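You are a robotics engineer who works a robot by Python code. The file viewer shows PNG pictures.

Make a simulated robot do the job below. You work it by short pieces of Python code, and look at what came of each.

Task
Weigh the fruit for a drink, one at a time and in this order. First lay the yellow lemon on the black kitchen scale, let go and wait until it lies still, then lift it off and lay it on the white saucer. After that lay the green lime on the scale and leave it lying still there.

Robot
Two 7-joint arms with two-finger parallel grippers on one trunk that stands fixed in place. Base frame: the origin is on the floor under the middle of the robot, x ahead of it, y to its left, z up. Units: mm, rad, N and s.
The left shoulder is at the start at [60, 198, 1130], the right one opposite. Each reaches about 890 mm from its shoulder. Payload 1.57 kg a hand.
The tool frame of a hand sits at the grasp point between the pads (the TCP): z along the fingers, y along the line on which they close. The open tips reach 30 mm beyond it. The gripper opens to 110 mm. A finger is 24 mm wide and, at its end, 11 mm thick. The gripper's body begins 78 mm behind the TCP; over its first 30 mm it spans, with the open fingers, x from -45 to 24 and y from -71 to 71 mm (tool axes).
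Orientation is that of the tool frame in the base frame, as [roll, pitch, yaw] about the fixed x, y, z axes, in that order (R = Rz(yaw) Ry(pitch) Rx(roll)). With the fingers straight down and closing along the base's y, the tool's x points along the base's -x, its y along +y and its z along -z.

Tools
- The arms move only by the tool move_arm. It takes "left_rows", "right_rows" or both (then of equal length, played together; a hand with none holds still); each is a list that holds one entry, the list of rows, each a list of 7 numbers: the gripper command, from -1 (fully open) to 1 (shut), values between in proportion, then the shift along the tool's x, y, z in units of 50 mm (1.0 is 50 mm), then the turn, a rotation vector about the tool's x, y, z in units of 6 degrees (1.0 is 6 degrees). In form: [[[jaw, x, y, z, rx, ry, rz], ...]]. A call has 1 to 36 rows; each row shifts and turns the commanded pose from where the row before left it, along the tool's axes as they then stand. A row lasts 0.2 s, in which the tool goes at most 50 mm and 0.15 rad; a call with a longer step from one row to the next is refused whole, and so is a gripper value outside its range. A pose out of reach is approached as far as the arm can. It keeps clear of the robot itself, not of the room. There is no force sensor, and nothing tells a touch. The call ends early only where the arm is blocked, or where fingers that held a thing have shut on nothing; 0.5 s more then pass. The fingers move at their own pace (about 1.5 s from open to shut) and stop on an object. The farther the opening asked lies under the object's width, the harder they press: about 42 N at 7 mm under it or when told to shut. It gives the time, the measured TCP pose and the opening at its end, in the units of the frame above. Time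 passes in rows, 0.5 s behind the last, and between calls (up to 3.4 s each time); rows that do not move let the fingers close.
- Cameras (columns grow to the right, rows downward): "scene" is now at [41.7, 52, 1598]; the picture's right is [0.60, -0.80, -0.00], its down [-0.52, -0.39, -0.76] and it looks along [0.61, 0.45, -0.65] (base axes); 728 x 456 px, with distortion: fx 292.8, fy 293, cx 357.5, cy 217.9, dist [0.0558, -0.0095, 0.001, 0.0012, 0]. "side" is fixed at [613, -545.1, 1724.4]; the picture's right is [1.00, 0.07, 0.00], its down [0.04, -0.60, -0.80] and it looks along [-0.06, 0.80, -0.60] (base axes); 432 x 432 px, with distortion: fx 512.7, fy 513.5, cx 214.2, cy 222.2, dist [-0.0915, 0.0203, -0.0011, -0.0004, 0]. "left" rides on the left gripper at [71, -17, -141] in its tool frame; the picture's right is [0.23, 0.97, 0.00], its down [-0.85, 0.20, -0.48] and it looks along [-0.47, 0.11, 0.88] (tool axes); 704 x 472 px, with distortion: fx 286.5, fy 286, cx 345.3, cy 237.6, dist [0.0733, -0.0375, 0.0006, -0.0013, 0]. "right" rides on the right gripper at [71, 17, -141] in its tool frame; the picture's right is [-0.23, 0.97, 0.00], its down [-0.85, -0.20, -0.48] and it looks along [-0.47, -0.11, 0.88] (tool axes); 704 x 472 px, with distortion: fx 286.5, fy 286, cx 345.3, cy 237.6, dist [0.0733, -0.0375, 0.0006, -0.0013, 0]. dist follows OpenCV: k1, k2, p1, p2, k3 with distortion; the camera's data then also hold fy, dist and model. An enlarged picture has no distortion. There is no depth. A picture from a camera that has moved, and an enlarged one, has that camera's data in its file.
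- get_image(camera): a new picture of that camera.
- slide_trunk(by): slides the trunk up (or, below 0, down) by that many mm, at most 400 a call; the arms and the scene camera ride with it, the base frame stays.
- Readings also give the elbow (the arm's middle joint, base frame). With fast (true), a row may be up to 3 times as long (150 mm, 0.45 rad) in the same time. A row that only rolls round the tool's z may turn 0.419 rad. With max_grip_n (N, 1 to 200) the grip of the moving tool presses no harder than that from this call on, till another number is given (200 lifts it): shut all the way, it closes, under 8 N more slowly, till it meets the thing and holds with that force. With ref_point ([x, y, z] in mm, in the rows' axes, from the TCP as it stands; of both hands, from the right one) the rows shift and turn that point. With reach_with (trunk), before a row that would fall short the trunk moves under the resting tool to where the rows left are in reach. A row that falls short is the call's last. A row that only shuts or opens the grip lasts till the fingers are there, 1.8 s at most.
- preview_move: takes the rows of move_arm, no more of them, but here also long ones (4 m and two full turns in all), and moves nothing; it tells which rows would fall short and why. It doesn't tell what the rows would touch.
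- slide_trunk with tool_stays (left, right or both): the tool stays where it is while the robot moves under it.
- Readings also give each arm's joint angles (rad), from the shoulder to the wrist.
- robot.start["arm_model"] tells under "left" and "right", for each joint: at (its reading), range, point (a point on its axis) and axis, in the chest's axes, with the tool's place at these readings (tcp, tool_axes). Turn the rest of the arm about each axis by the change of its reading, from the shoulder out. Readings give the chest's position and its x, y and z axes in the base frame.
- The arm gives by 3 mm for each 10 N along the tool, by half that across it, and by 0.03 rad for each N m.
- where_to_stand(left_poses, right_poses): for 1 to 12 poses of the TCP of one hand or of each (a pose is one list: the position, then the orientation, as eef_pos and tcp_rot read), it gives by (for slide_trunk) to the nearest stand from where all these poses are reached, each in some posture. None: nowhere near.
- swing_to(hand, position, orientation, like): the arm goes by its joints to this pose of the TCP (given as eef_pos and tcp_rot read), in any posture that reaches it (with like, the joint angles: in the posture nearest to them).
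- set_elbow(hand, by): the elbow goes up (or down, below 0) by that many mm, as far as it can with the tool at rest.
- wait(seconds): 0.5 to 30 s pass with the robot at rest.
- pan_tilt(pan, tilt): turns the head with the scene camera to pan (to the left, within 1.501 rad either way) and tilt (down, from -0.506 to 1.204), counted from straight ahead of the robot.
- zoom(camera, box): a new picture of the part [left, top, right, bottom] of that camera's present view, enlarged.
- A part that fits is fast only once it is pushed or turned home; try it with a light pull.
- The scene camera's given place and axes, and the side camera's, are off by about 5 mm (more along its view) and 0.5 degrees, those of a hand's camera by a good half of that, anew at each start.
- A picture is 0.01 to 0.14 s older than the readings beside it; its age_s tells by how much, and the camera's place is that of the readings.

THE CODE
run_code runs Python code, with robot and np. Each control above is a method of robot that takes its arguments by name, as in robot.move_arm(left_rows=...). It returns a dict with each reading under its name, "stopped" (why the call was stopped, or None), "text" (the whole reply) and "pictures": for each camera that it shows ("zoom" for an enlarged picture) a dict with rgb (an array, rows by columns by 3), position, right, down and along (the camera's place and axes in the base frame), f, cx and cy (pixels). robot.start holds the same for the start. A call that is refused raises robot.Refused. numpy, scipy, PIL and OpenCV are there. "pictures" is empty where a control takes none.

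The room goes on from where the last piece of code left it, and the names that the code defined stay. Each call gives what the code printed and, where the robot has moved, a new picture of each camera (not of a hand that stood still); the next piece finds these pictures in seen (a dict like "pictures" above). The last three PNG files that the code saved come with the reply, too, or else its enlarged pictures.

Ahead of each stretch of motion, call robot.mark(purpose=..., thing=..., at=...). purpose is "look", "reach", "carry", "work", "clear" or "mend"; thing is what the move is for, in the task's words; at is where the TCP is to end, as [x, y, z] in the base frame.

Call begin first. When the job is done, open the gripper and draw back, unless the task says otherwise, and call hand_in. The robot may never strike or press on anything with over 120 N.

Request:
begin()

```text
The code runs in /workdir/runs/start0.
t: 0.0
left_eef_pos: [254.0, 386.1, 1121.9]
left_tcp_rot: [3.141, -0.002, -3.141]
left_gripper_width: 109.8
left_joint angles: [0.836, -0.546, 0.241, 2.197, -0.168, 1.276, -0.585]
left_elbow: [-19.7, 199.0, 1429.7]
right_eef_pos: [558.6, -325.3, 1122.2]
right_tcp_rot: [3.141, 0.0, -3.14]
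right_gripper_width: 109.8
right_joint angles: [-0.311, 0.489, -0.588, 1.239, -0.08, 1.41, -0.201]
right_elbow: [228.3, -257.0, 1383.8]
trunk travel left (down, up): [-578.0, 12.0]
chest position: [0.8, -0.9, 1131.0]
chest axes: [[1.0, 0.0, -0.0011], [0.0, 1.0, 0.0], [0.0011, 0.0, 1.0]]
head pan, tilt: [0.639, 0.71]
at 0 s; pictures: scene, right, left, side
```

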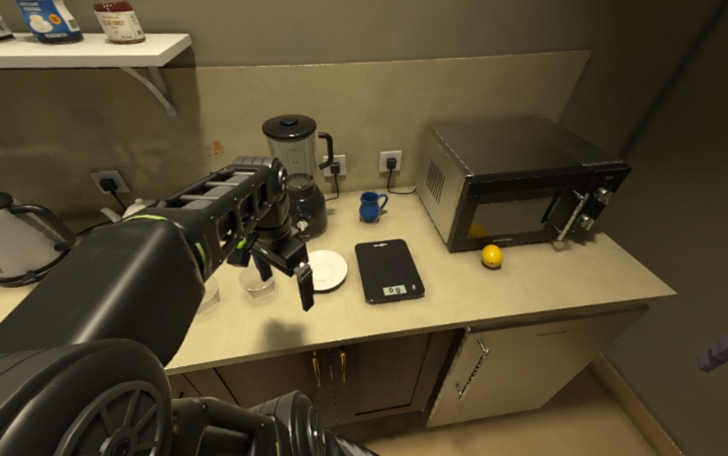

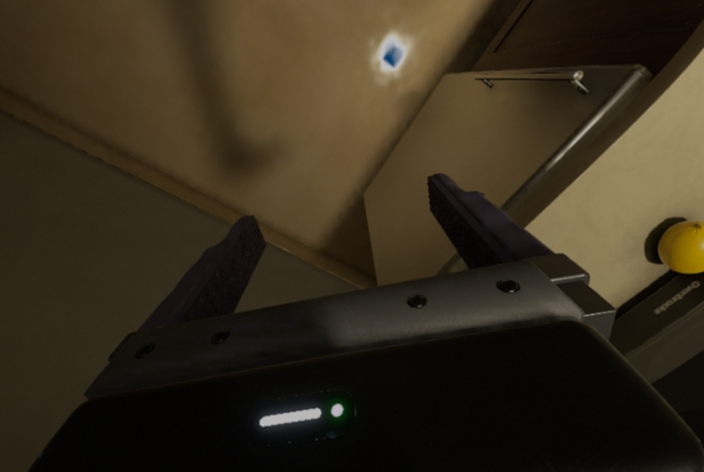

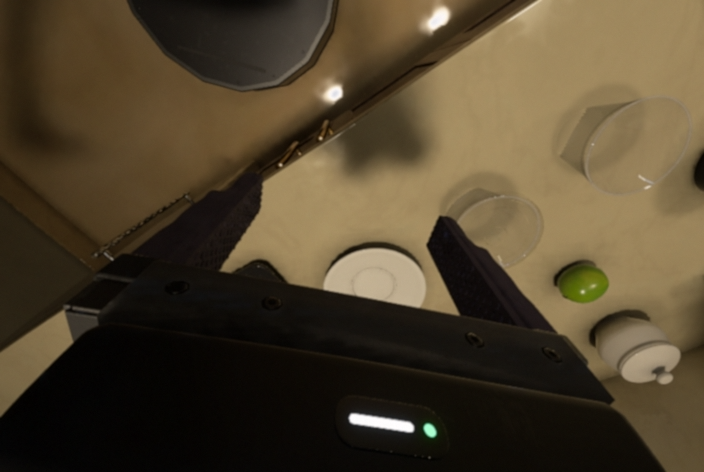

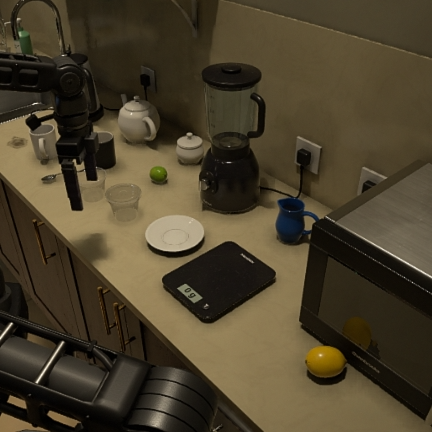

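```python
import cv2, json
from PIL import Image
S=robot.start
print(S.keys())
print(S['arm_model'])
for k,p in S['pictures'].items():
    print(k,{a:b for a,b in p.items() if a!='rgb'})
z1=robot.zoom(camera='side',box=[285,320,365,400])
z2=robot.zoom(camera='scene',box=[452,220,532,290])
z3=robot.zoom(camera='side',box=[120,135,200,215])
for z in (z1,z2,z3):
    print({a:b for a,b in z['pictures']['zoom'].items() if a!='rgb'}, z['pictures']['zoom']['rgb'].shape)
```

```text
dict_keys(['stopped', 'text', 't', 'left_eef_pos', 'left_tcp_rot', 'left_gripper_width', 'left_joint angles', 'left_elbow', 'right_eef_pos', 'right_tcp_rot', 'right_gripper_width', 'right_joint angles', 'right_elbow', 'trunk travel left (down, up)', 'chest position', 'chest axes', 'head pan, tilt', 'pictures', 'arm_model'])
{'left': {'at': [0.83584, -0.54594, 0.24016, 2.19719, -0.16703, 1.27566, -0.58434], 'range': [[-2.25147, 2.25147], [-1.46608, 2.05949], [-2.56563, 2.56563], [0.03491, 2.56563], [-2.86234, 2.86234], [-1.41372, 1.41372], [-3.00197, 3.00197]], 'point': [[58.9, 143.5, -150.3], [58.8, 198.4, 0.3], [26.5, 192.1, 86.7], [-22.3, 198.9, 299.6], [68.5, 266.2, 302.6], [250.4, 386.4, 236.5], [250.5, 386.4, 166.5]], 'axis': [[-0.001, 0.3429, 0.9394], [-0.7416, 0.6299, -0.2307], [0.3492, 0.0688, -0.9345], [-0.5841, 0.7959, -0.1596], [-0.7984, -0.5277, 0.2901], [-0.5516, 0.8341, -0.0006], [-0.001, 0.0001, 1.0]], 'slides': [False, False, False, False, False, False, False], 'tcp': [250.6, 386.4, -6.5], 'tool_axes': [[-1.0, 0.0, -0.001], [0.0, 1.0, 0.0], [0.001, -0.0001, -1.0]]}, 'right': {'at': [-0.31084, 0.48834, -0.58765, 1.23901, -0.07976, 1.40988, -0.20106], 'range': [[-2.25147, 2.25147], [-1.46608, 2.05949], [-2.56563, 2.56563], [0.03491, 2.56563], [-2.86234, 2.86234], [-1.41372, 1.41372], [-3.00197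, 3.00197]], 'point': [[58.9, -143.5, -150.3], [58.8, -198.4, 0.3], [100.0, -213.9, 81.5], [227.5, -255.6, 254.2], [336.2, -280.7, 272.8], [556.6, -325.6, 236.8], [556.8, -325.7, 166.8]], 'axis': [[0.001, 0.3429, -0.9394], [-0.3062, 0.8944, 0.3261], [0.4458, -0.168, 0.8792], [0.2115, 0.9742, 0.0789], [0.9676, -0.1973, -0.1578], [0.1998, 0.9798, 0.0002], [0.0024, -0.0003, -1.0]], 'slides': [False, False, False, False, False, False, False], 'tcp': [557.2, -325.7, -6.2], 'tool_axes': [[-1.0, 0.0001, -0.0024], [0.0001, 1.0, -0.0003], [0.0024, -0.0003, -1.0]]}}
scene {'position': array([  41.7,   52. , 1598. ]), 'right': array([ 5.967e-01, -8.025e-01, -6.000e-04]), 'down': array([-0.524 , -0.389 , -0.7577]), 'along': array([ 0.6077,  0.4524, -0.6526]), 'f': 292.8, 'cx': 357.5, 'cy': 217.9, 'fy': 293.0, 'dist': array([ 0.0558, -0.0095,  0.001 ,  0.0012,  0.    ]), 'model': 'radial', 'age_s': 0.101}
right {'position': array([ 489.6, -307.3, 1261.5]), 'right': array([0.2278, 0.9737, 0.0011]), 'down': array([ 0.8554, -0.2007,  0.4775]), 'along': array([ 0.4652, -0.1078, -0.8786]), 'f': 286.5, 'cx': 345.3, 'cy': 237.6, 'fy': 286.0, 'dist': array([ 0.0733, -0.0375,  0.0006, -0.0013,  0.    ]), 'model': 'radial', 'age_s': 0.098}
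left {'position': array([ 183.2,  369.7, 1263.8]), 'right': array([-0.2267,  0.974 ,  0.0015]), 'down': array([0.8554, 0.1983, 0.4786]), 'along': array([ 0.4659,  0.1098, -0.878 ]), 'f': 286.5, 'cx': 345.3, 'cy': 237.6, 'fy': 286.0, 'dist': array([ 0.0733, -0.0375,  0.0006, -0.0013,  0.    ]), 'model': 'radial', 'age_s': 0.119}
side {'position': array([ 613. , -545.1, 1724.4]), 'right': array([0.9972, 0.0744, 0.    ]), 'down': array([ 0.0445, -0.5965, -0.8013]), 'along': array([-0.0596,  0.7991, -0.5982]), 'f': 512.7, 'cx': 214.2, 'cy': 222.2, 'fy': 513.5, 'dist': array([-0.0915,  0.0203, -0.0011, -0.0004,  0.    ]), 'model': 'radial', 'age_s': 0.093}
{'position': array([ 613. , -545.1, 1724.4]), 'right': array([0.9972, 0.0744, 0.    ]), 'down': array([ 0.0445, -0.5965, -0.8013]), 'along': array([-0.0596,  0.7991, -0.5982]), 'f': 2668.8, 'cx': -369.9, 'cy': -511.7, 'age_s': 0.093} (432, 432, 3)
{'position': array([  41.7,   52. , 1598. ]), 'right': array([ 5.967e-01, -8.025e-01, -6.000e-04]), 'down': array([-0.524 , -0.389 , -0.7577]), 'along': array([ 0.6077,  0.4524, -0.6526]), 'f': 1914.8, 'cx': -501.0, 'cy': -12.9, 'age_s': 0.101} (453, 728, 3)
{'position': array([ 613. , -545.1, 1724.4]), 'right': array([0.9972, 0.0744, 0.    ]), 'down': array([ 0.0445, -0.5965, -0.8013]), 'along': array([-0.0596,  0.7991, -0.5982]), 'f': 2752.8, 'cx': 508.1, 'cy': 469.9, 'age_s': 0.093} (432, 432, 3)
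at 0 s; pictures: 002_zoom.png, 003_zoom.png, 004_zoom.png
```

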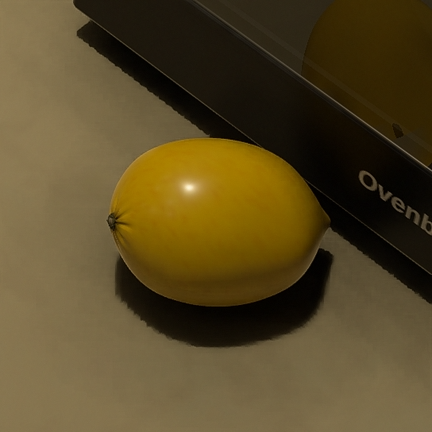

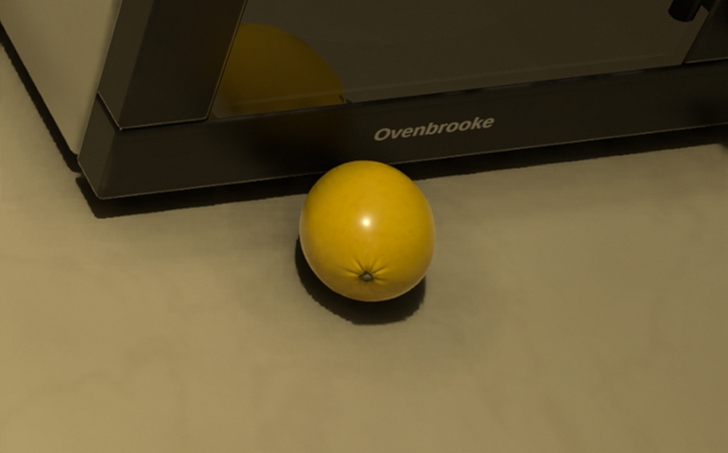

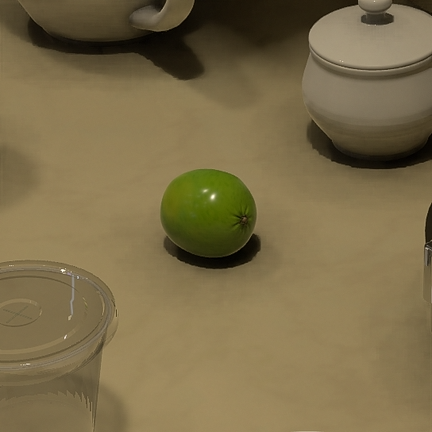

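```python
def ray(p,u,v):
    if 'dist' in p and p['dist'] is not None:
        K=np.array([[p['f'],0,p['cx']],[0,p.get('fy',p['f']),p['cy']],[0,0,1]])
        x,y=cv2.undistortPointsIter(np.array([[[u,v]]],float),K,np.array(p['dist']),None,None,(3,100,1e-9))[0,0]
    else:
        x=(u-p['cx'])/p['f']; y=(v-p['cy'])/p['f']
    d=np.array(p['along'])+x*np.array(p['right'])+y*np.array(p['down'])
    return np.array(p['position'],float), d/np.linalg.norm(d)
def tri(*rs):
    A=np.zeros((3,3));b=np.zeros(3)
    for o,d in rs:
        M=np.eye(3)-np.outer(d,d);A+=M;b+=M@o
    X=np.linalg.solve(A,b)
    return X.round(1),[round(float(np.linalg.norm(np.cross(X-o,d))),1) for o,d in rs]
def onz(r,z):
    o,d=r; return (o+d*(z-o[2])/d[2]).round(1)
def proj(p,X):
    X=np.atleast_2d(X)-np.array(p['position'])
    c=np.stack([X@p['right'],X@p['down'],X@p['along']],1)
    K=np.array([[p['f'],0,p['cx']],[0,p.get('fy',p['f']),p['cy']],[0,0,1]])
    return cv2.projectPoints(c,np.zeros(3),np.zeros(3),K,np.array(p.get('dist',np.zeros(5))))[0][:,0]
Z=lambda cam,box: robot.zoom(camera=cam,box=box)['pictures']['zoom']
P0=S['pictures']
a1,a2,a3=[z['pictures']['zoom'] for z in (z1,z2,z3)]
print('lemon stem',tri(ray(a1,111,221),ray(a2,367,276)))
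print('lemon centre',tri(ray(a1,217,222),ray(a2,368,231)))
print('lime',tri(ray(a3,209,213),ray(P0['left'],583,283)))
b1=Z('side',[140,205,285,330])
b2=Z('scene',[295,228,435,312])
b3=Z('left',[520,230,690,390])
```

```text
lemon stem (array([739.2,  80. , 931.8]), [3.1, 3.1])
lemon centre (array([779. ,  89.5, 921.7]), [4.0, 4.0])
lime (array([352.1, 747.3, 930.4]), [4.5, 4.5])
at 0 s; pictures: 005_zoom.png, 006_zoom.png, 007_zoom.png
```

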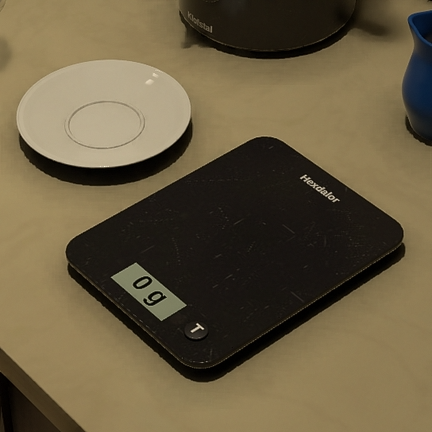

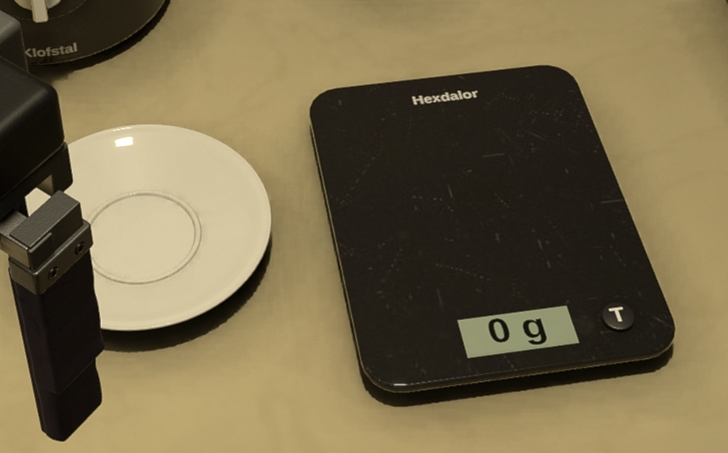

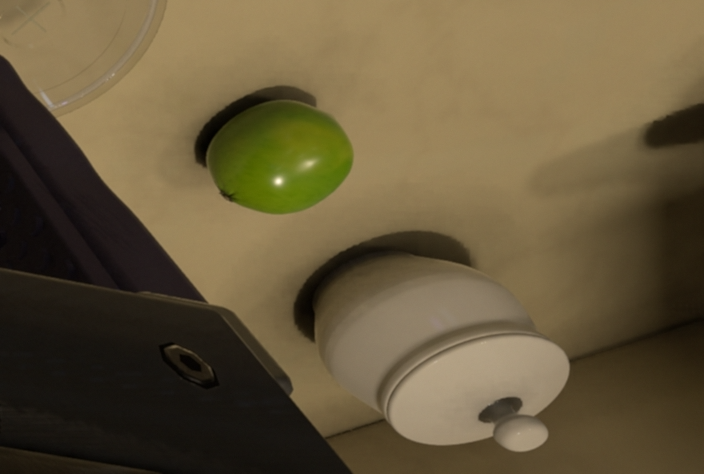

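```python
print('T',tri(ray(b1,197,329),ray(b2,618,315)))
print('disp',tri(ray(b1,135,262),ray(b2,457,320)),tri(ray(b1,111,276),ray(b2,467,358)),tri(ray(b1,162,321),ray(b2,579,343)),tri(ray(b1,187,306),ray(b2,567,306)))
print('logo',tri(ray(b1,320,189),ray(b2,445,97)))
print('saucer ring',tri(ray(b1,105,124),ray(b2,144,238)))
print('saucer ring3',tri(ray(b1,105,124),ray(b2,144,238),ray(P0['left'],374,283)))
print('lime stem',tri(ray(a3,243,219),ray(b3,228,197)))
print('lime c',tri(ray(a3,209,213),ray(b3,280,156)))
c1=Z('right',[560,170,704,340])
c2=Z('side',[280,150,432,420])
c3=Z('scene',[400,100,660,280])
```

```text
T (array([535.8, 224.8, 918.4]), [3.9, 3.9])
disp (array([482.4, 293. , 916.8]), [3.8, 3.8]) (array([465.8, 276.1, 916.7]), [4.2, 4.2]) (array([509.3, 233.4, 915.9]), [3.9, 3.9]) (array([526.3, 250.4, 915.7]), [3.7, 3.7])
logo (array([621.5, 391.8, 913.1]), [4.6, 4.6])
saucer ring (array([433. , 475.4, 902.6]), [5.4, 5.4])
saucer ring3 (array([434.5, 473.6, 906.8]), [3.1, 8.2, 5.2])
lime stem (array([374.8, 727.1, 940.1]), [4.6, 4.6])
lime c (array([352.2, 747.2, 930.8]), [4.7, 4.7])
at 0 s; pictures: 008_zoom.png, 009_zoom.png, 010_zoom.png
```

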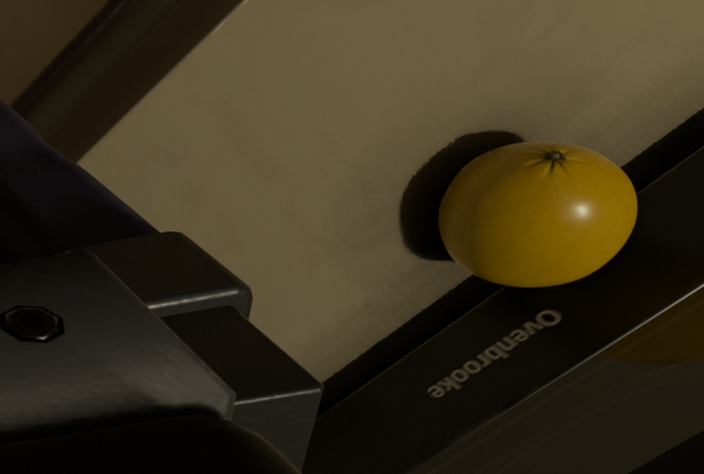

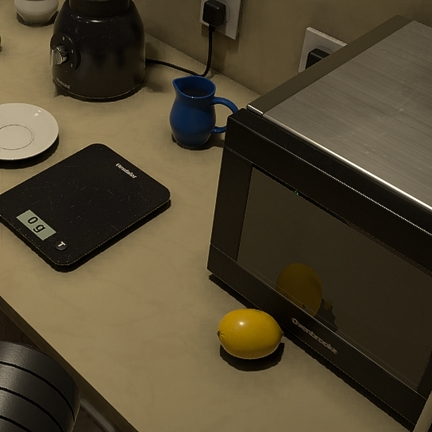

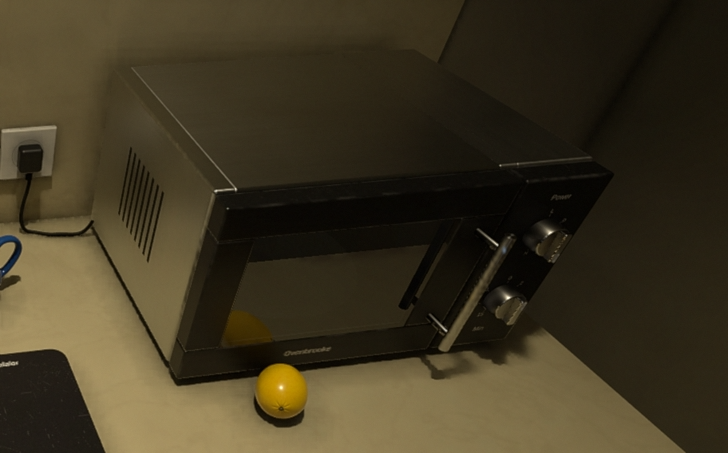

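```python
print('lemon stem',tri(ray(a1,111,221),ray(a2,367,276),ray(c1,555,156)))
print('lemon stem',tri(ray(a1,111,221),ray(c1,555,156)),tri(ray(a2,367,276),ray(c1,555,156)))
print('lemon c',tri(ray(a1,217,222),ray(a2,368,231),ray(c1,538,214)))
print('O',tri(ray(a1,368,181),ray(a2,381,135),ray(c1,549,318)))
print('mw top corner',tri(ray(c2,264,115),ray(c3,236,189)))
print('mw top corner',tri(ray(c2,247,107),ray(c3,215,192)))
print('mw low corner',tri(ray(c2,208,268),ray(c3,176,379)))
for uv in [(100,198),(728,126)]:
    print(onz(ray(a2,*uv),908))
for uv in [(226,207),(612,173)]:
    print(onz(ray(c3,*uv),1150))
print('counter edge',[onz(ray(P0['scene'],*uv),895) for uv in [(168,369),(400,331),(675,293)]])
d1=Z('side',[20,90,220,250])
d2=Z('left',[420,70,704,300])
d3=Z('scene',[170,100,360,320])
```

```text
lemon stem (array([740.4,  79.3, 934.8]), [1.3, 5.6, 4.8])
lemon stem (array([739.5,  73.4, 943.6]), [0.5, 0.5]) (array([740.5,  78.8, 934.1]), [5.1, 5.1])
lemon c (array([778.7,  88.8, 926.6]), [1.9, 6.9, 5.2])
O (array([834.8, 102.3, 937. ]), [1.5, 7.0, 6.0])
mw top corner (array([ 776. ,  208.7, 1166.8]), [3.7, 3.7])
mw top corner (array([ 758.3,  224.8, 1165.8]), [3.5, 3.5])
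mw low corner (array([736. , 204.7, 908.1]), [5.0, 5.0])
[732.7 199.8 908. ]
[970.2 -36.6 908. ]
[ 757.1  207.7 1150. ]
[1087.2 -121.  1150. ]
counter edge [array([ 22.1, 572. , 895. ]), array([409.7, 192.8, 895. ]), array([ 961. , -340.3,  895. ])]
at 0 s; pictures: 011_zoom.png, 012_zoom.png, 013_zoom.png
```

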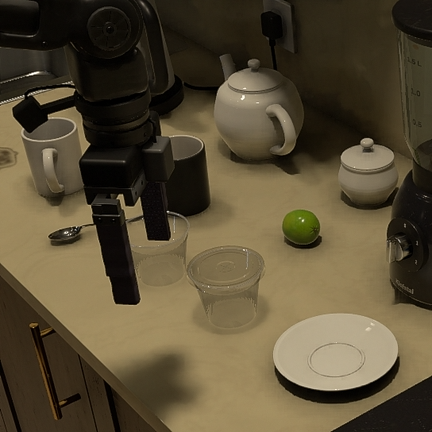

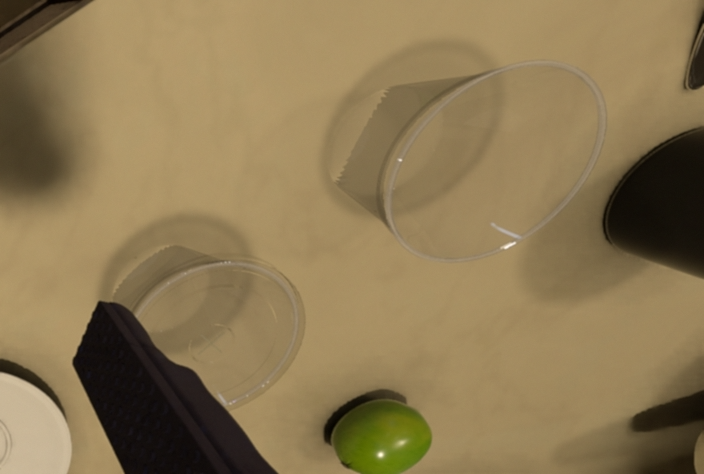

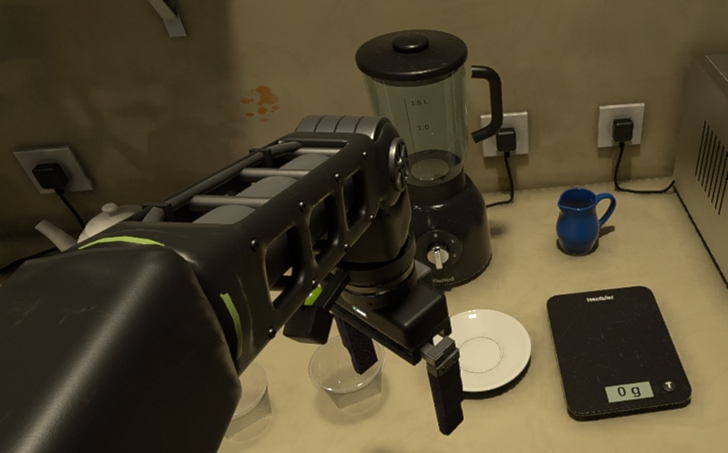

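```python
from scipy.optimize import least_squares
from scipy.spatial.transform import Rotation as Rot
for nm,cam in dict(a1='side',a2='scene',a3='side',b1='side',b2='scene',b3='left',c1='right',c2='side',c3='scene',d1='side',d2='left',d3='scene').items():
    globals()[nm]['cam']=cam
for k in P0: P0[k]['cam']=k
def Z(cam,box):
    p=robot.zoom(camera=cam,box=box)['pictures']['zoom']; p['cam']=cam; return p
e1=Z('side',[45,120,145,225])
e2=Z('scene',[225,230,345,315])
e3=Z('left',[220,150,480,320])
```

```text
at 0 s; pictures: 014_zoom.png, 015_zoom.png, 016_zoom.png
```

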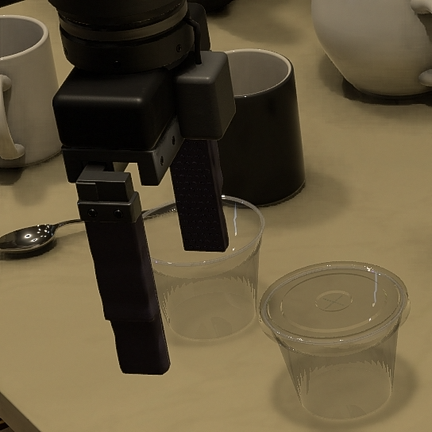

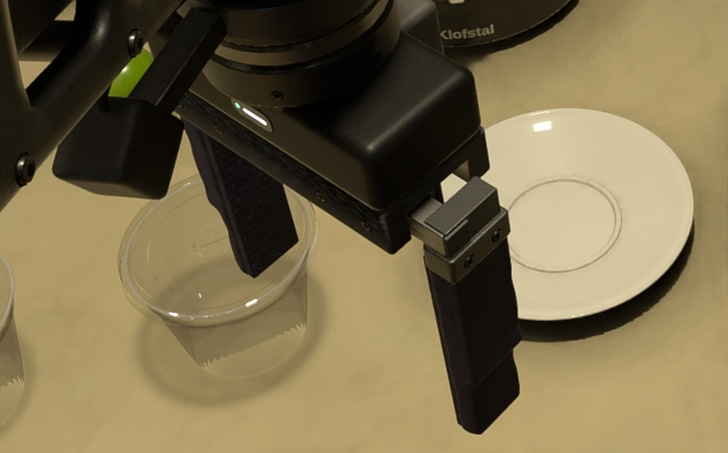

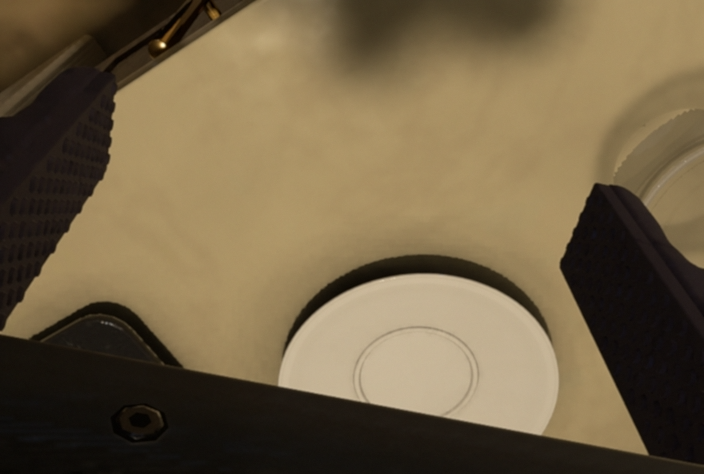

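```python
obs={
 'lstem':[(a1,111,221),(a2,367,276),(c1,555,156)],
 'lemon':[(a1,216,222),(a2,368,231),(c1,537,214)],
 'O':[(a1,368,181),(a2,381,135),(c1,549,318)],
 'T':[(b1,197,329),(b2,618,315)],
 'd1':[(b1,135,262),(b2,457,320)],'d2':[(b1,111,276),(b2,467,358)],'d3':[(b1,162,321),(b2,579,343)],'d4':[(b1,187,306),(b2,567,306)],
 'logo':[(b1,320,189),(b2,445,97)],
 'ring':[(b1,105,124),(e2,564,224),(e3,417,372)],
 'limestem':[(a3,243,219),(b3,228,197)],
 'lime':[(a3,209,213),(b3,280,156)],
 'knob':[(d1,367,143),(b3,520,433)],
 'cross':[(e1,334,301),(e2,211,239),(d2,212,345)],
 'mw1':[(c2,264,115),(c3,236,189)],
 'tipA':[(e1,184,251),(e2,254,278),(e3,596,184)],
 'tipB':[(e1,227,252),(e2,299,240),(e3,561,263)],
}
names=list(obs); cams=['scene','side','left','right']
sig=dict(scene=(5,.5),side=(5,.5),left=(3,.3),right=(3,.3))
def corr(p,c):
    q=dict(p); B=np.stack([p['right'],p['down'],p['along']],1)
    B2=B@Rot.from_rotvec(np.radians(c[3:])).as_matrix()
    q['position']=np.array(p['position'])+B@c[:3]; q['right'],q['down'],q['along']=B2.T
    return q
known={'tipA':[243,441,1092],'tipB':[265,441,1092]}
def res(x):
    C={c:x[6*i:6*i+6] for i,c in enumerate(cams)}; X=dict(zip(names,x[24:].reshape(-1,3))); r=[]
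    for c in cams: r+=list(C[c][:3]/sig[c][0]/[1,1,1.6])+list(C[c][3:]/sig[c][1])
    for n in names:
        for p,u,v in obs[n]:
            r+=list((proj(corr(p,C[p['cam']]),X[n])[0]-[u,v])/1.5)
    for n in known: r+=list((X[n]-known[n])/1.5)
    for n in ['d2','d3','d4','logo']: r.append((X[n][2]-X['d1'][2])/0.4)
    return np.array(r)
x0=np.r_[np.zeros(24),np.concatenate([tri(*[ray(*o) for o in obs[n]])[0] for n in names])]
sol=least_squares(res,x0)
CC={c:sol.x[6*i:6*i+6] for i,c in enumerate(cams)}
print(sol.cost,{c:v.round(2) for c,v in CC.items()})
X=dict(zip(names,sol.x[24:].reshape(-1,3)))
for n in names: print(n,X[n].round(1))
cr=lambda p,u,v: ray(corr(p,CC[p['cam']]),u,v)
cp=lambda p,Xw: proj(corr(p,CC[p['cam']]),np.array(Xw,float))
```

```text
19.9795790528193 {'scene': array([-2.65, -0.93,  3.59,  0.61,  0.65,  0.33]), 'side': array([ 0.32,  4.09, -0.78,  0.25,  0.  ,  0.15]), 'left': array([-4.54, -1.73, -3.56,  0.08, -0.3 , -0.51]), 'right': array([ 0.31, -0.57,  0.23,  0.07, -0.05, -0.07])}
lstem [739.9  75.7 940.5]
lemon [777.8  84.9 933.1]
O [833.3  98.  943.4]
T [538.5 221.2 927.8]
d1 [486.1 289.3 926. ]
d2 [469.3 272.5 926. ]
d3 [512.  229.8 926. ]
d4 [529.  246.4 926. ]
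logo [623.4 384.  926. ]
ring [437.4 467.5 915.1]
limestem [374.1 726.1 939.4]
lime [351.4 746.4 929.9]
knob [432.  873.1 999.9]
cross [290.3 560.2 982.7]
mw1 [ 776.2  202.6 1174.3]
tipA [ 242.5  441.4 1092.5]
tipB [ 265.8  441.7 1091.8]
at 0 s; pictures: none, as the robot has not moved
```

```python
def mask_fruit(p,kind,seed):
    hsv=cv2.cvtColor(cv2.GaussianBlur(p['rgb'],(3,3),0),cv2.COLOR_RGB2HSV).astype(int)
    H,Sa,V=hsv[...,0],hsv[...,1],hsv[...,2]
    m=((Sa>175)&(V>42)&(H>14)&(H<30)) if kind=='lemon' else ((Sa>150)&(H>=27)&(H<55)&(V>22))
    m=cv2.morphologyEx(m.astype(np.uint8),cv2.MORPH_OPEN,np.ones((3,3),np.uint8))
    cs,_=cv2.findContours(m,cv2.RETR_EXTERNAL,cv2.CHAIN_APPROX_NONE)
    c=[c for c in cs if cv2.pointPolygonTest(cv2.convexHull(c),(float(seed[0]),float(seed[1])),False)>0][0]
    mm=np.zeros_like(m); cv2.fillPoly(mm,[cv2.convexHull(c)],1)
    c=cv2.findContours(mm,cv2.RETR_EXTERNAL,cv2.CHAIN_APPROX_NONE)[0][0][:,0]
    return c[::max(1,len(c)//60)]
def fit_ell(views,x0,rayf=None):
    rayf=rayf or cr
    R=[[rayf(p,*uv) for uv in c] for p,c in views]
    O=np.array([r[0] for v in R for r in v]);D=np.array([r[1] for v in R for r in v])
    def f(x):
        M=np.diag([1/x[3],1/x[4],1/x[4]])@Rot.from_euler('ZY',[x[5],x[6]],degrees=True).as_matrix().T
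        o=(O-x[:3])@M.T; d=D@M.T; d/=np.linalg.norm(d,axis=1)[:,None]
        return (np.linalg.norm(np.cross(o,d),axis=1)-1)*x[4]
    s=least_squares(f,x0,loss='soft_l1'); return s.x.round(1),np.sqrt(np.mean(s.fun**2)).round(2)
VL=[(a1,mask_fruit(a1,'lemon',(216,222))),(a2,mask_fruit(a2,'lemon',(368,231))),(c1,mask_fruit(c1,'lemon',(537,214)))]
VM=[(a3,mask_fruit(a3,'lime',(209,213))),(b3,mask_fruit(b3,'lime',(280,156)))]
print(fit_ell(VL,[778,85,933,40,30,13,0]))
print(fit_ell(VM,[351,746,930,30,25,-40,0]))
ims=[]
for p,c in VL+VM:
    im=p['rgb'].copy()
    for uv in c: cv2.circle(im,tuple(int(t) for t in uv),1,(255,0,0),-1)
    m=c.mean(0).astype(int); ims.append(im[m[1]-125:m[1]+125,m[0]-125:m[0]+125])
Image.fromarray(np.hstack(ims)).save('m.png')
def circ(P):
    P=np.array(P)[:,:2]; s=least_squares(lambda x:np.linalg.norm(P-x[:2],axis=1)-x[2],[*P.mean(0),50]); return s.x.round(1)
for z in (915,920,925,930,935):
    print(z,circ([onz(cr(b1,*uv),z) for uv in [(17,115),(105,60),(191,110),(105,167)]]),circ([onz(cr(e3,*uv),z) for uv in [(279,382),(420,273),(558,385),(543,433)]]),circ([onz(cr(e2,*uv),z) for uv in [(565,109),(694,210),(565,320),(490,130)]]))
print('ring',circ([onz(cr(b1,*uv),914) for uv in [(65,124),(105,101),(145,124),(105,149)]]))
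sc=[onz(cr(b2,*uv),925) for uv in [(307,93),(567,62),(683,351),(369,395)]]
print('scale',sc,np.mean(sc,0))
print('blender top',tri(cr(P0['side'],231,68),cr(d3,410,40)))
print('blender knob',tri(cr(d1,392,248),cr(d3,438,258)))
print('blender base',[onz(cr(P0['side'],*uv),903) for uv in [(202,204),(230,213),(258,202)]])
print('teapot knob',tri(cr(d1,254,63),cr(d3,108,208)))
print('cup2 rim',tri(cr(e1,197,230),cr(d2,496,161)))
print('mug base',onz(cr(d1,186,205),903))
print('shelf', tri(cr(P0['side'],194,33),cr(P0['scene'],173,115)))
```

```text
(array([778.9,  85.6, 931.9,  39.8,  29.2,  13.8,  11.8]), np.float64(0.7))
(array([351.4, 743.5, 931.9,  29.4,  24.2, -49.5, -19. ]), np.float64(0.48))
915 [434.5 488.3  75.9] [450.7 472.3  79.1] [445.  476.6  75.4]
920 [435.6 481.9  75.4] [446.8 470.7  78. ] [442.  473.5  74.9]
925 [436.6 475.5  75. ] [443.  469.2  76.9] [439.1 470.4  74.3]
930 [437.8 469.1  74.5] [439.1 467.7  75.7] [436.1 467.3  73.7]
935 [438.9 462.6  74. ] [435.3 466.2  74.6] [433.2 464.2  73.2]
ring [437.4 470.8  34. ]
scale [array([576.5, 455. , 925. ]), array([695.2, 338.7, 925. ]), array([540. , 183.7, 925. ]), array([421.6, 301.3, 925. ])] [558.325 319.675 925.   ]
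blender top (array([ 564.9,  663.9, 1287.2]), [1.0, 1.0])
blender knob (array([493.7, 592.3, 996.1]), [1.9, 1.9])
blender base [array([490.8, 638.8, 903. ]), array([571.6, 600.7, 903. ]), array([648.3, 659.9, 903. ])]
teapot knob (array([ 242.8, 1014.1, 1054.5]), [1.8, 1.8])
cup2 rim (array([172.4, 653. , 973.2]), [1.9, 1.9])
mug base [160.4 840.6 903. ]
shelf (array([ 435.4, 1023. , 1259.8]), [7.0, 7.0])
at 0 s; pictures: m.png
```

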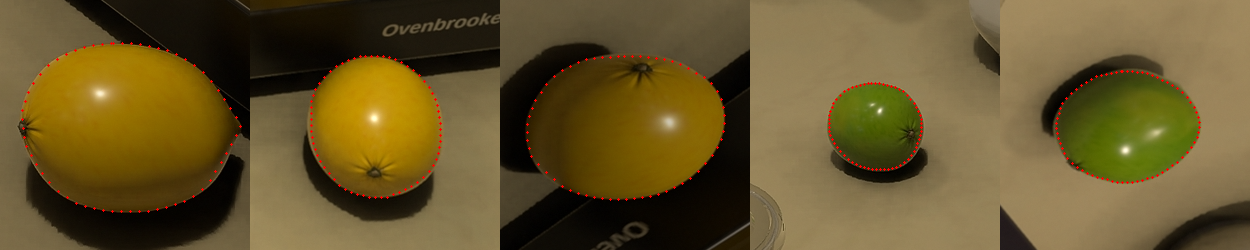

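```python
from scipy.spatial.transform import Slerp
from scipy.interpolate import BSpline
def ori(az,tilt):
    return Rot.from_euler('z',az,degrees=True)*Rot.from_euler('y',-tilt,degrees=True)*Rot.from_matrix(np.diag([-1,1,-1.]))
jaw=lambda w: float(np.clip(1-2*w/110,-1,1))
last=S
def pose(r=None):
    r=r or last; return np.array(r['left_eef_pos'],float),Rot.from_euler('xyz',r['left_tcp_rot'])
def to_rows(p0,R0,PR,js):
    rows=[]
    for (p,R),j in zip(PR,js):
        rows.append([float(j),*map(float,R0.inv().apply(p-p0)/50),*map(float,np.degrees((R0.inv()*R).as_rotvec())/6)]); p0,R0=p,R
    return rows
def path(p0,R0,ctrl,R1,v=42,w=0.12,turn=(0,1),ramp=(3,4),nmin=3):
    C=np.array([p0,*ctrl],float); k=min(3,len(C)-1)
    sp=BSpline(np.r_[[0]*k,np.linspace(0,1,len(C)-k+1),[1]*k],C,k)
    Q=sp(np.linspace(0,1,600)); L=np.r_[0,np.cumsum(np.linalg.norm(np.diff(Q,axis=0),axis=1))]
    sl=Slerp([0,1],Rot.concatenate([R0,R1])); ang=(R0.inv()*R1).magnitude()
    for n in range(nmin,80):
        i=np.arange(n)+.5; sm=lambda t: np.sin(np.clip(t,0,1)*np.pi/2)
        s=np.cumsum(sm(i/ramp[0])*sm((n-i)/ramp[1])); s/=s[-1]
        t=np.clip((s-turn[0])/(turn[1]-turn[0]),0,1); t=.5*t+.5*t*t*(3-2*t)
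        if np.diff(np.r_[0,s]).max()*L[-1]<=v and np.diff(np.r_[0,t]).max()*ang<=w: break
    return [(np.array([np.interp(a*L[-1],L,Q[:,c]) for c in range(3)]),sl(b)) for a,b in zip(s,t)]
def go(rows,**kw):
    global last
    last=robot.move_arm(left_rows=[rows],**kw); print(last['text']); return last
R1=ori(22,30); ap=R1.apply([0,0,1])
LEM=np.array([779,85.6,932.]); g1=LEM-14*ap; pre1=g1-85*ap
R2=ori(22,30); R3=ori(30,30); R4=ori(112,20); R5=ori(70,20)
PR=[(pre1,R1),(g1,R1),(g1-80*ap,R1),(np.array([560,327,967.]),R2),(np.array([431,464,956.]),R3),(np.array([390,500,1070.]),R3),(np.array([362,716,1020.]),R4),(np.array([353,739,943.]),R4),(np.array([370,650,1060.]),R4),(np.array([566,326,962.]),R5)]
print(robot.preview_move(left_rows=[to_rows(*pose(),PR,[-1]*len(PR))])['text'])
print(pre1,g1)
print([onz(cr(a2,*uv),915) for uv in [(100,198),(728,126)]], tri(cr(c2,208,268),cr(c3,176,379)))
```

```text
every row is in reach
[ 733.1043992    67.05697363 1017.73651497] [772.50971302  82.97775385 944.12435565]
[array([741.8, 197.9, 915. ]), array([978.2, -41.3, 915. ])] (array([736.5, 199.1, 919.2]), [1.1, 1.1])
at 0 s; pictures: scene, side
```

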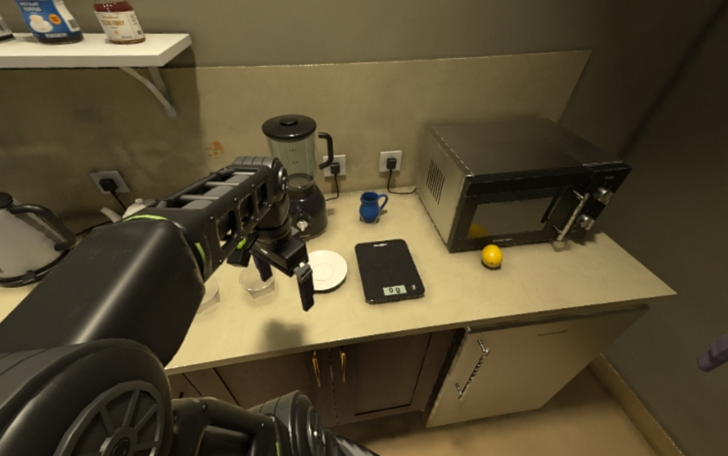

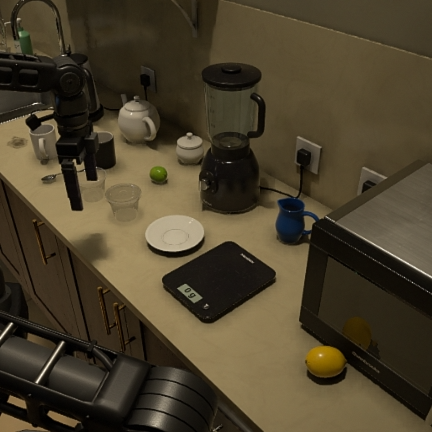

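```python
p0,R0=pose()
PR=path(p0,R0,[pre1-100*ap,pre1],R1,v=46,turn=(0,.85))
js=np.interp(np.arange(len(PR)),[0,len(PR)*.6],[jaw(110),jaw(84)])
rows=to_rows(p0,R0,PR,[jaw(84)]*len(PR))
print(len(rows),robot.preview_move(left_rows=[rows])['text'])
robot.mark(purpose='reach',thing='yellow lemon',at=g1.round(1).tolist())
go(rows)
```

```text
16 every row is in reach
t: 4.2
left_eef_pos: [731.2, 66.0, 1018.4]
left_tcp_rot: [3.137, 0.523, -2.759]
left_gripper_width: 84.1
left_joint angles: [-0.035, 1.045, 0.623, 1.058, -1.36, 1.189, 1.211]
left_elbow: [338.5, 214.6, 1262.7]
right_eef_pos: [558.4, -325.8, 1122.3]
right_tcp_rot: [3.141, 0.0, -3.14]
right_gripper_width: 109.8
right_joint angles: [-0.314, 0.482, -0.588, 1.246, -0.082, 1.408, -0.199]
right_elbow: [225.8, -257.0, 1386.4]
left joints allow a turn about the tool's z of: [4.189, -1.745]
trunk travel left (down, up): [-578.0, 12.0]
chest position: [3.6, -1.3, 1130.5]
chest axes: [[1.0, 0.0, -0.0024], [0.0, 1.0, 0.0005], [0.0024, -0.0005, 1.0]]
head pan, tilt: [0.639, 0.71]
at 4 s; pictures: scene, left, side
```

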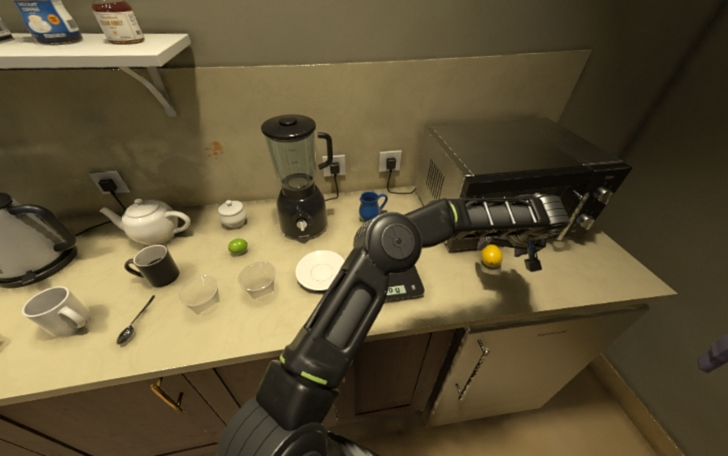

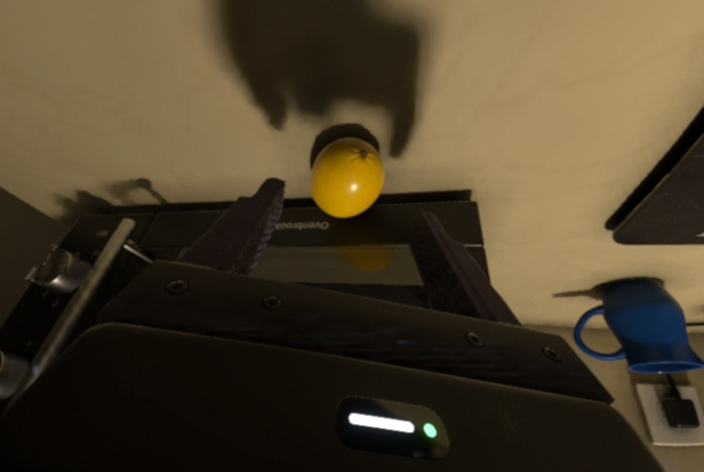

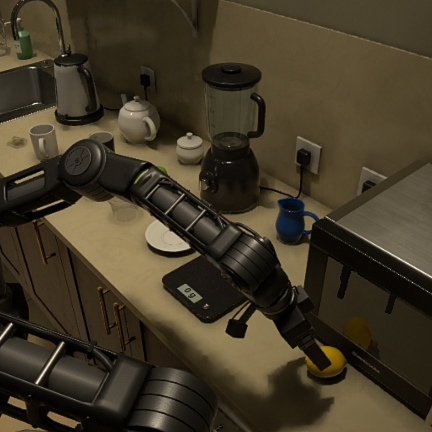

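```python
P1=dict(seen)
for k in P1: P1[k]['cam']=k
f1=Z('left',[250,120,450,254])
f2=Z('side',[270,300,360,390])
f3=Z('scene',[205,190,355,300])
```

```text
at 4 s; pictures: 022_zoom.png, 023_zoom.png, 024_zoom.png
```

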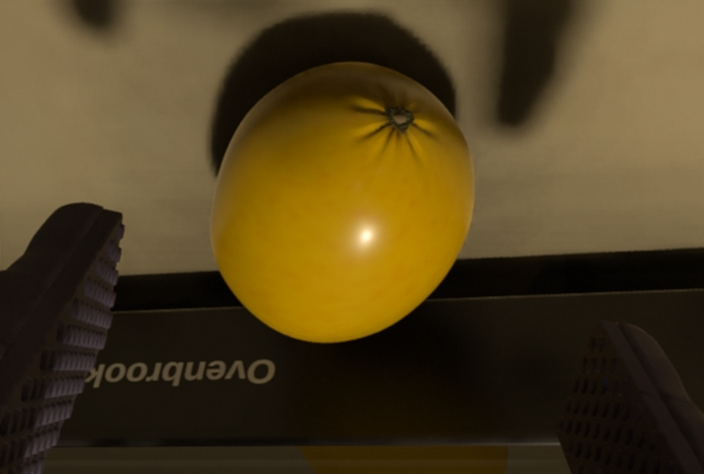

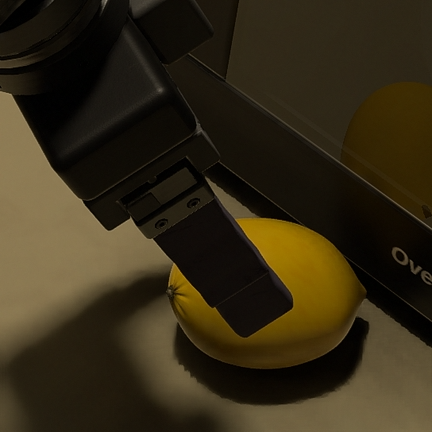

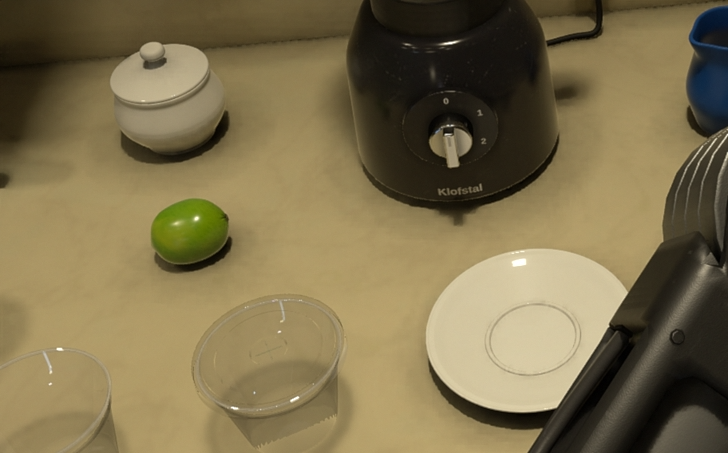

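```python
print('pred',cp(f1,X['lstem']),cp(f1,X['lemon']),cp(f1,X['O']),' raw',proj(f1,X['lstem']),proj(f1,X['lemon']),proj(f1,X['O']))
p,R=pose()
for t in [(12,-42,30),(12,42,30),(-12,42,30),(12,-53,30),(-12,-53,30)]:
    W=p+R.apply(t); print(t,proj(f1,W).round(),cp(f1,W).round(),cp(f2,W).round())
obs['lstem'].append((f1,400,118)); obs['O'].append((f1,260,371))
obs['knob'].append((f3,152,51)); obs['lime'].append((f3,190,231)); obs['limestem'].append((f3,226,217)); obs['ring'].append((f3,533,339)); obs['cross'].append((f3,269,350))
for n in ('tipA','tipB'): obs[n]=obs[n][:2]
names=list(obs)
x0=np.r_[np.zeros(24),np.concatenate([X[n] for n in names])]
sol=least_squares(res,x0,loss='soft_l1',f_scale=2)
CC={c:sol.x[6*i:6*i+6] for i,c in enumerate(cams)}
print(sol.cost,{c:v.round(2) for c,v in CC.items()})
X=dict(zip(names,sol.x[24:].reshape(-1,3)))
for n in names: print(n,X[n].round(1),[np.round(cp(p_,X[n])[0]-[u,v],1).tolist() for p_,u,v in obs[n]])
VL.append((f1,mask_fruit(f1,'lemon',(340,200)))); VM.append((f3,mask_fruit(f3,'lime',(190,231))))
eL=fit_ell(VL,[778,85,933,40,30,13,0]);eM=fit_ell(VM,[351,746,930,30,25,-40,0]);print(eL,eM)
print('lemon in tool',R.inv().apply(eL[0][:3]-p))
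for t in [(12,-42,30),(12,42,30),(-12,42,30),(12,-53,30),(-12,-53,30)]:
    W=p+R.apply(t); print(t,cp(f1,W).round(),cp(f2,W).round())
```

```text
pred [[416.38578033 124.01386088]] [[354.38330495 214.67587941]] [[278.80566012 366.46723527]]  raw [[387.64369271 108.57759885]] [[328.6082826  203.02778567]] [[256.12797904 358.85829798]]
(12, -42, 30) [[106. 196.]] [[144. 211.]] [[224. 318.]]
(12, 42, 30) [[572. 300.]] [[598. 315.]] [[127. 153.]]
(-12, 42, 30) [[529. 414.]] [[555. 427.]] [[177. 121.]]
(12, -53, 30) [[ 41. 182.]] [[ 81. 196.]] [[238. 342.]]
(-12, -53, 30) [[ 29. 310.]] [[ 66. 320.]] [[292. 307.]]
21.81252315023181 {'scene': array([ 0.42, -1.04, -1.62,  0.68,  0.52,  0.38]), 'side': array([-1.21,  1.49, -0.46,  0.11,  0.06,  0.18]), 'left': array([-2.06, -2.61,  2.12, -0.05, -0.3 , -0.39]), 'right': array([-0.16, -0.4 , -0.84,  0.02, -0.04, -0.02])}
lstem [738.6  73.6 943.3] [[0.9, 0.8], [-0.4, 1.6], [1.5, -0.9], [-0.5, 0.3]]
lemon [776.6  82.5 936. ] [[-2.2, -1.5], [-0.4, -1.4], [-2.9, 1.5]]
O [831.9  95.3 946.8] [[0.8, 0.4], [1.4, -0.4], [0.7, -0.5], [0.8, -0.5]]
T [538.1 219.1 929.8] [[-0.2, 0.2], [-0.0, -0.2]]
d1 [485.9 287.5 927.6] [[0.7, 0.2], [-0.3, 0.5]]
d2 [469.1 270.6 927.6] [[-0.2, 0.6], [-0.2, -0.3]]
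d3 [511.7 227.8 927.6] [[-0.3, -0.2], [0.2, -0.2]]
d4 [528.7 244.4 927.6] [[0.0, -0.4], [0.2, 0.1]]
logo [623.2 382.4 927.6] [[-0.2, -0.3], [0.2, -0.1]]
ring [437.6 469.2 913.5] [[0.2, 1.6], [-3.8, 1.0], [-1.2, 2.2], [0.3, -0.3]]
limestem [374.4 724.7 938.9] [[0.1, -0.2], [-0.1, -0.4], [0.1, -0.3]]
lime [352.  744.1 930.1] [[0.1, -0.2], [-0.5, 0.2], [-1.0, 0.1]]
knob [432.5 871.3 998.2] [[0.1, -0.1], [0.2, -0.2], [0.4, -0.0]]
cross [290.7 559.5 982.7] [[0.1, -0.3], [5.2, -0.3], [1.1, -1.7], [-1.6, -0.3]]
mw1 [ 775.   199.6 1177.3] [[0.0, -0.0], [0.0, 0.0]]
tipA [ 242.2  441.  1092.4] [[0.7, -0.3], [0.1, 0.3]]
tipB [ 266.1  441.6 1092. ] [[-0.8, 0.2], [0.1, -0.1]]
(array([777.6,  83.3, 934.8,  39.7,  29.1,  14.1,  10.7]), np.float64(0.66)) (array([351.9, 742.2, 931.7,  28.2,  23.8, -40.9, -13.4]), np.float64(0.59))
lemon in tool [-1.1297451  -1.7193278  97.14410732]
(12, -42, 30) [[122. 207.]] [[225. 319.]]
(12, 42, 30) [[592. 314.]] [[128. 154.]]
(-12, 42, 30) [[548. 429.]] [[179. 121.]]
(12, -53, 30) [[ 57. 192.]] [[239. 342.]]
(-12, -53, 30) [[ 43. 320.]] [[294. 308.]]
at 4 s; pictures: none, as the robot has not moved
```

```python
LEM=eL[0][:3]; g1=LEM-15*ap
p0,R0=pose()
PR=path(p0,R0,[g1],R1,v=25,ramp=(2,3))
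rows=to_rows(p0,R0,PR,[jaw(84)]*len(PR))+[[1,0,0,0,0,0,0]]
robot.mark(purpose='reach',thing='yellow lemon',at=g1.round(1).tolist())
go(rows,max_grip_n=15); print(g1)
```

```text
t: 8.5
left_eef_pos: [771.9, 81.8, 949.9]
left_tcp_rot: [-3.138, 0.525, -2.753]
left_gripper_width: 54.5
left_joint angles: [-0.042, 1.244, 0.562, 0.824, -1.368, 1.089, 1.121]
left_elbow: [359.4, 194.7, 1203.9]
right_eef_pos: [558.5, -325.7, 1122.2]
right_tcp_rot: [3.141, 0.0, -3.14]
right_gripper_width: 109.8
right_joint angles: [-0.314, 0.482, -0.588, 1.246, -0.084, 1.408, -0.199]
right_elbow: [225.8, -257.0, 1386.4]
left joints allow a turn about the tool's z of: [4.014, -1.92]
trunk travel left (down, up): [-578.0, 12.0]
chest position: [3.8, -1.3, 1130.5]
chest axes: [[1.0, 0.0, -0.0026], [0.0, 1.0, 0.0005], [0.0026, -0.0005, 1.0]]
head pan, tilt: [0.639, 0.71]
[770.64612109  80.49045055 947.79038106]
at 8 s; pictures: scene, left, side
```

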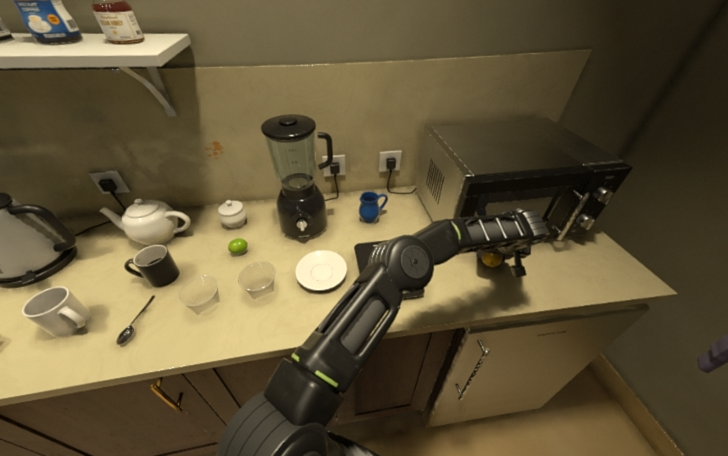

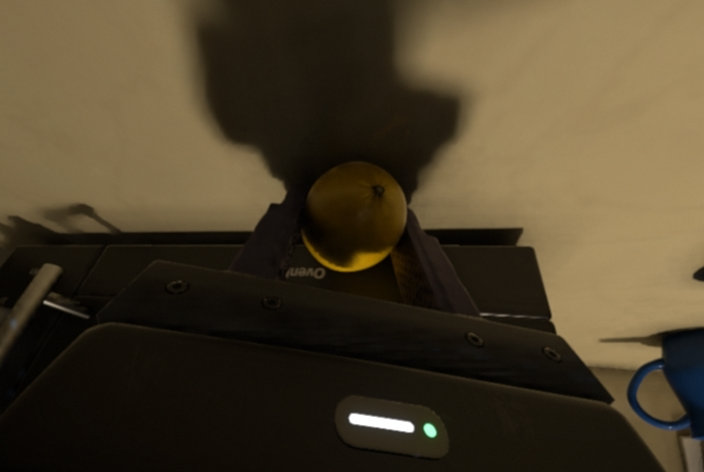

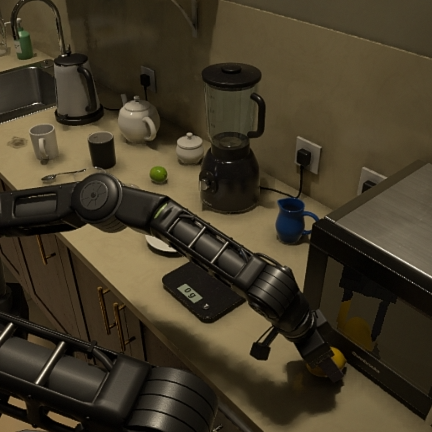

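```python
h0=Z('left',[255,150,455,284]); pg,Rg=pose()
sc=[onz(cr(b2,*uv),927.3) for uv in [(307,93),(567,62),(683,351),(369,395)]]
SC=np.mean(sc,0)+[6,6,0]; print(SC)
off=pg-LEM
t2=np.r_[SC[:2]+off[:2],pg[2]+22]
p0,R0=pose()
PR=path(p0,R0,[p0-100*ap,t2+[0,0,95],t2+[0,0,18]],R1,v=42)
rows=to_rows(p0,R0,PR,[1]*len(PR))
print(len(rows),[p.round().tolist() for p,_ in PR])
robot.mark(purpose='carry',thing='yellow lemon',at=t2.round(1).tolist())
go(rows); print(t2)
```

```text
[563.7  323.75 927.3 ]
12 [[767.0, 81.0, 959.0], [750.0, 87.0, 979.0], [725.0, 106.0, 1000.0], [699.0, 132.0, 1014.0], [674.0, 161.0, 1024.0], [650.0, 191.0, 1031.0], [627.0, 223.0, 1034.0], [604.0, 254.0, 1033.0], [582.0, 286.0, 1027.0], [566.0, 310.0, 1014.0], [559.0, 321.0, 997.0], [558.0, 322.0, 990.0]]
t: 10.9
left_eef_pos: [591.4, 272.3, 1029.5]
left_tcp_rot: [-3.14, 0.525, -2.765]
left_gripper_width: 36.3
left_joint angles: [0.564, 0.375, 0.693, 1.906, -1.22, 0.798, 1.171]
left_elbow: [187.8, 346.2, 1369.4]
right_eef_pos: [558.5, -325.1, 1122.4]
right_tcp_rot: [3.141, 0.0, -3.14]
right_gripper_width: 109.8
right_joint angles: [-0.314, 0.485, -0.588, 1.243, -0.082, 1.412, -0.199]
right_elbow: [227.5, -255.1, 1384.0]
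left joints allow a turn about the tool's z of: [4.189, -1.92]
trunk travel left (down, up): [-577.0, 13.0]
chest position: [1.7, 0.0, 1129.6]
chest axes: [[1.0, 0.0, -0.0019], [0.0, 1.0, 0.0], [0.0019, 0.0, 1.0]]
head pan, tilt: [0.639, 0.71]
stopped in row 9 (left hand): the held thing left the tool; the commanded pose is now the measured one
[558.   322.25 971.9 ]
at 11 s; pictures: scene, left, side, 027_zoom.png
```

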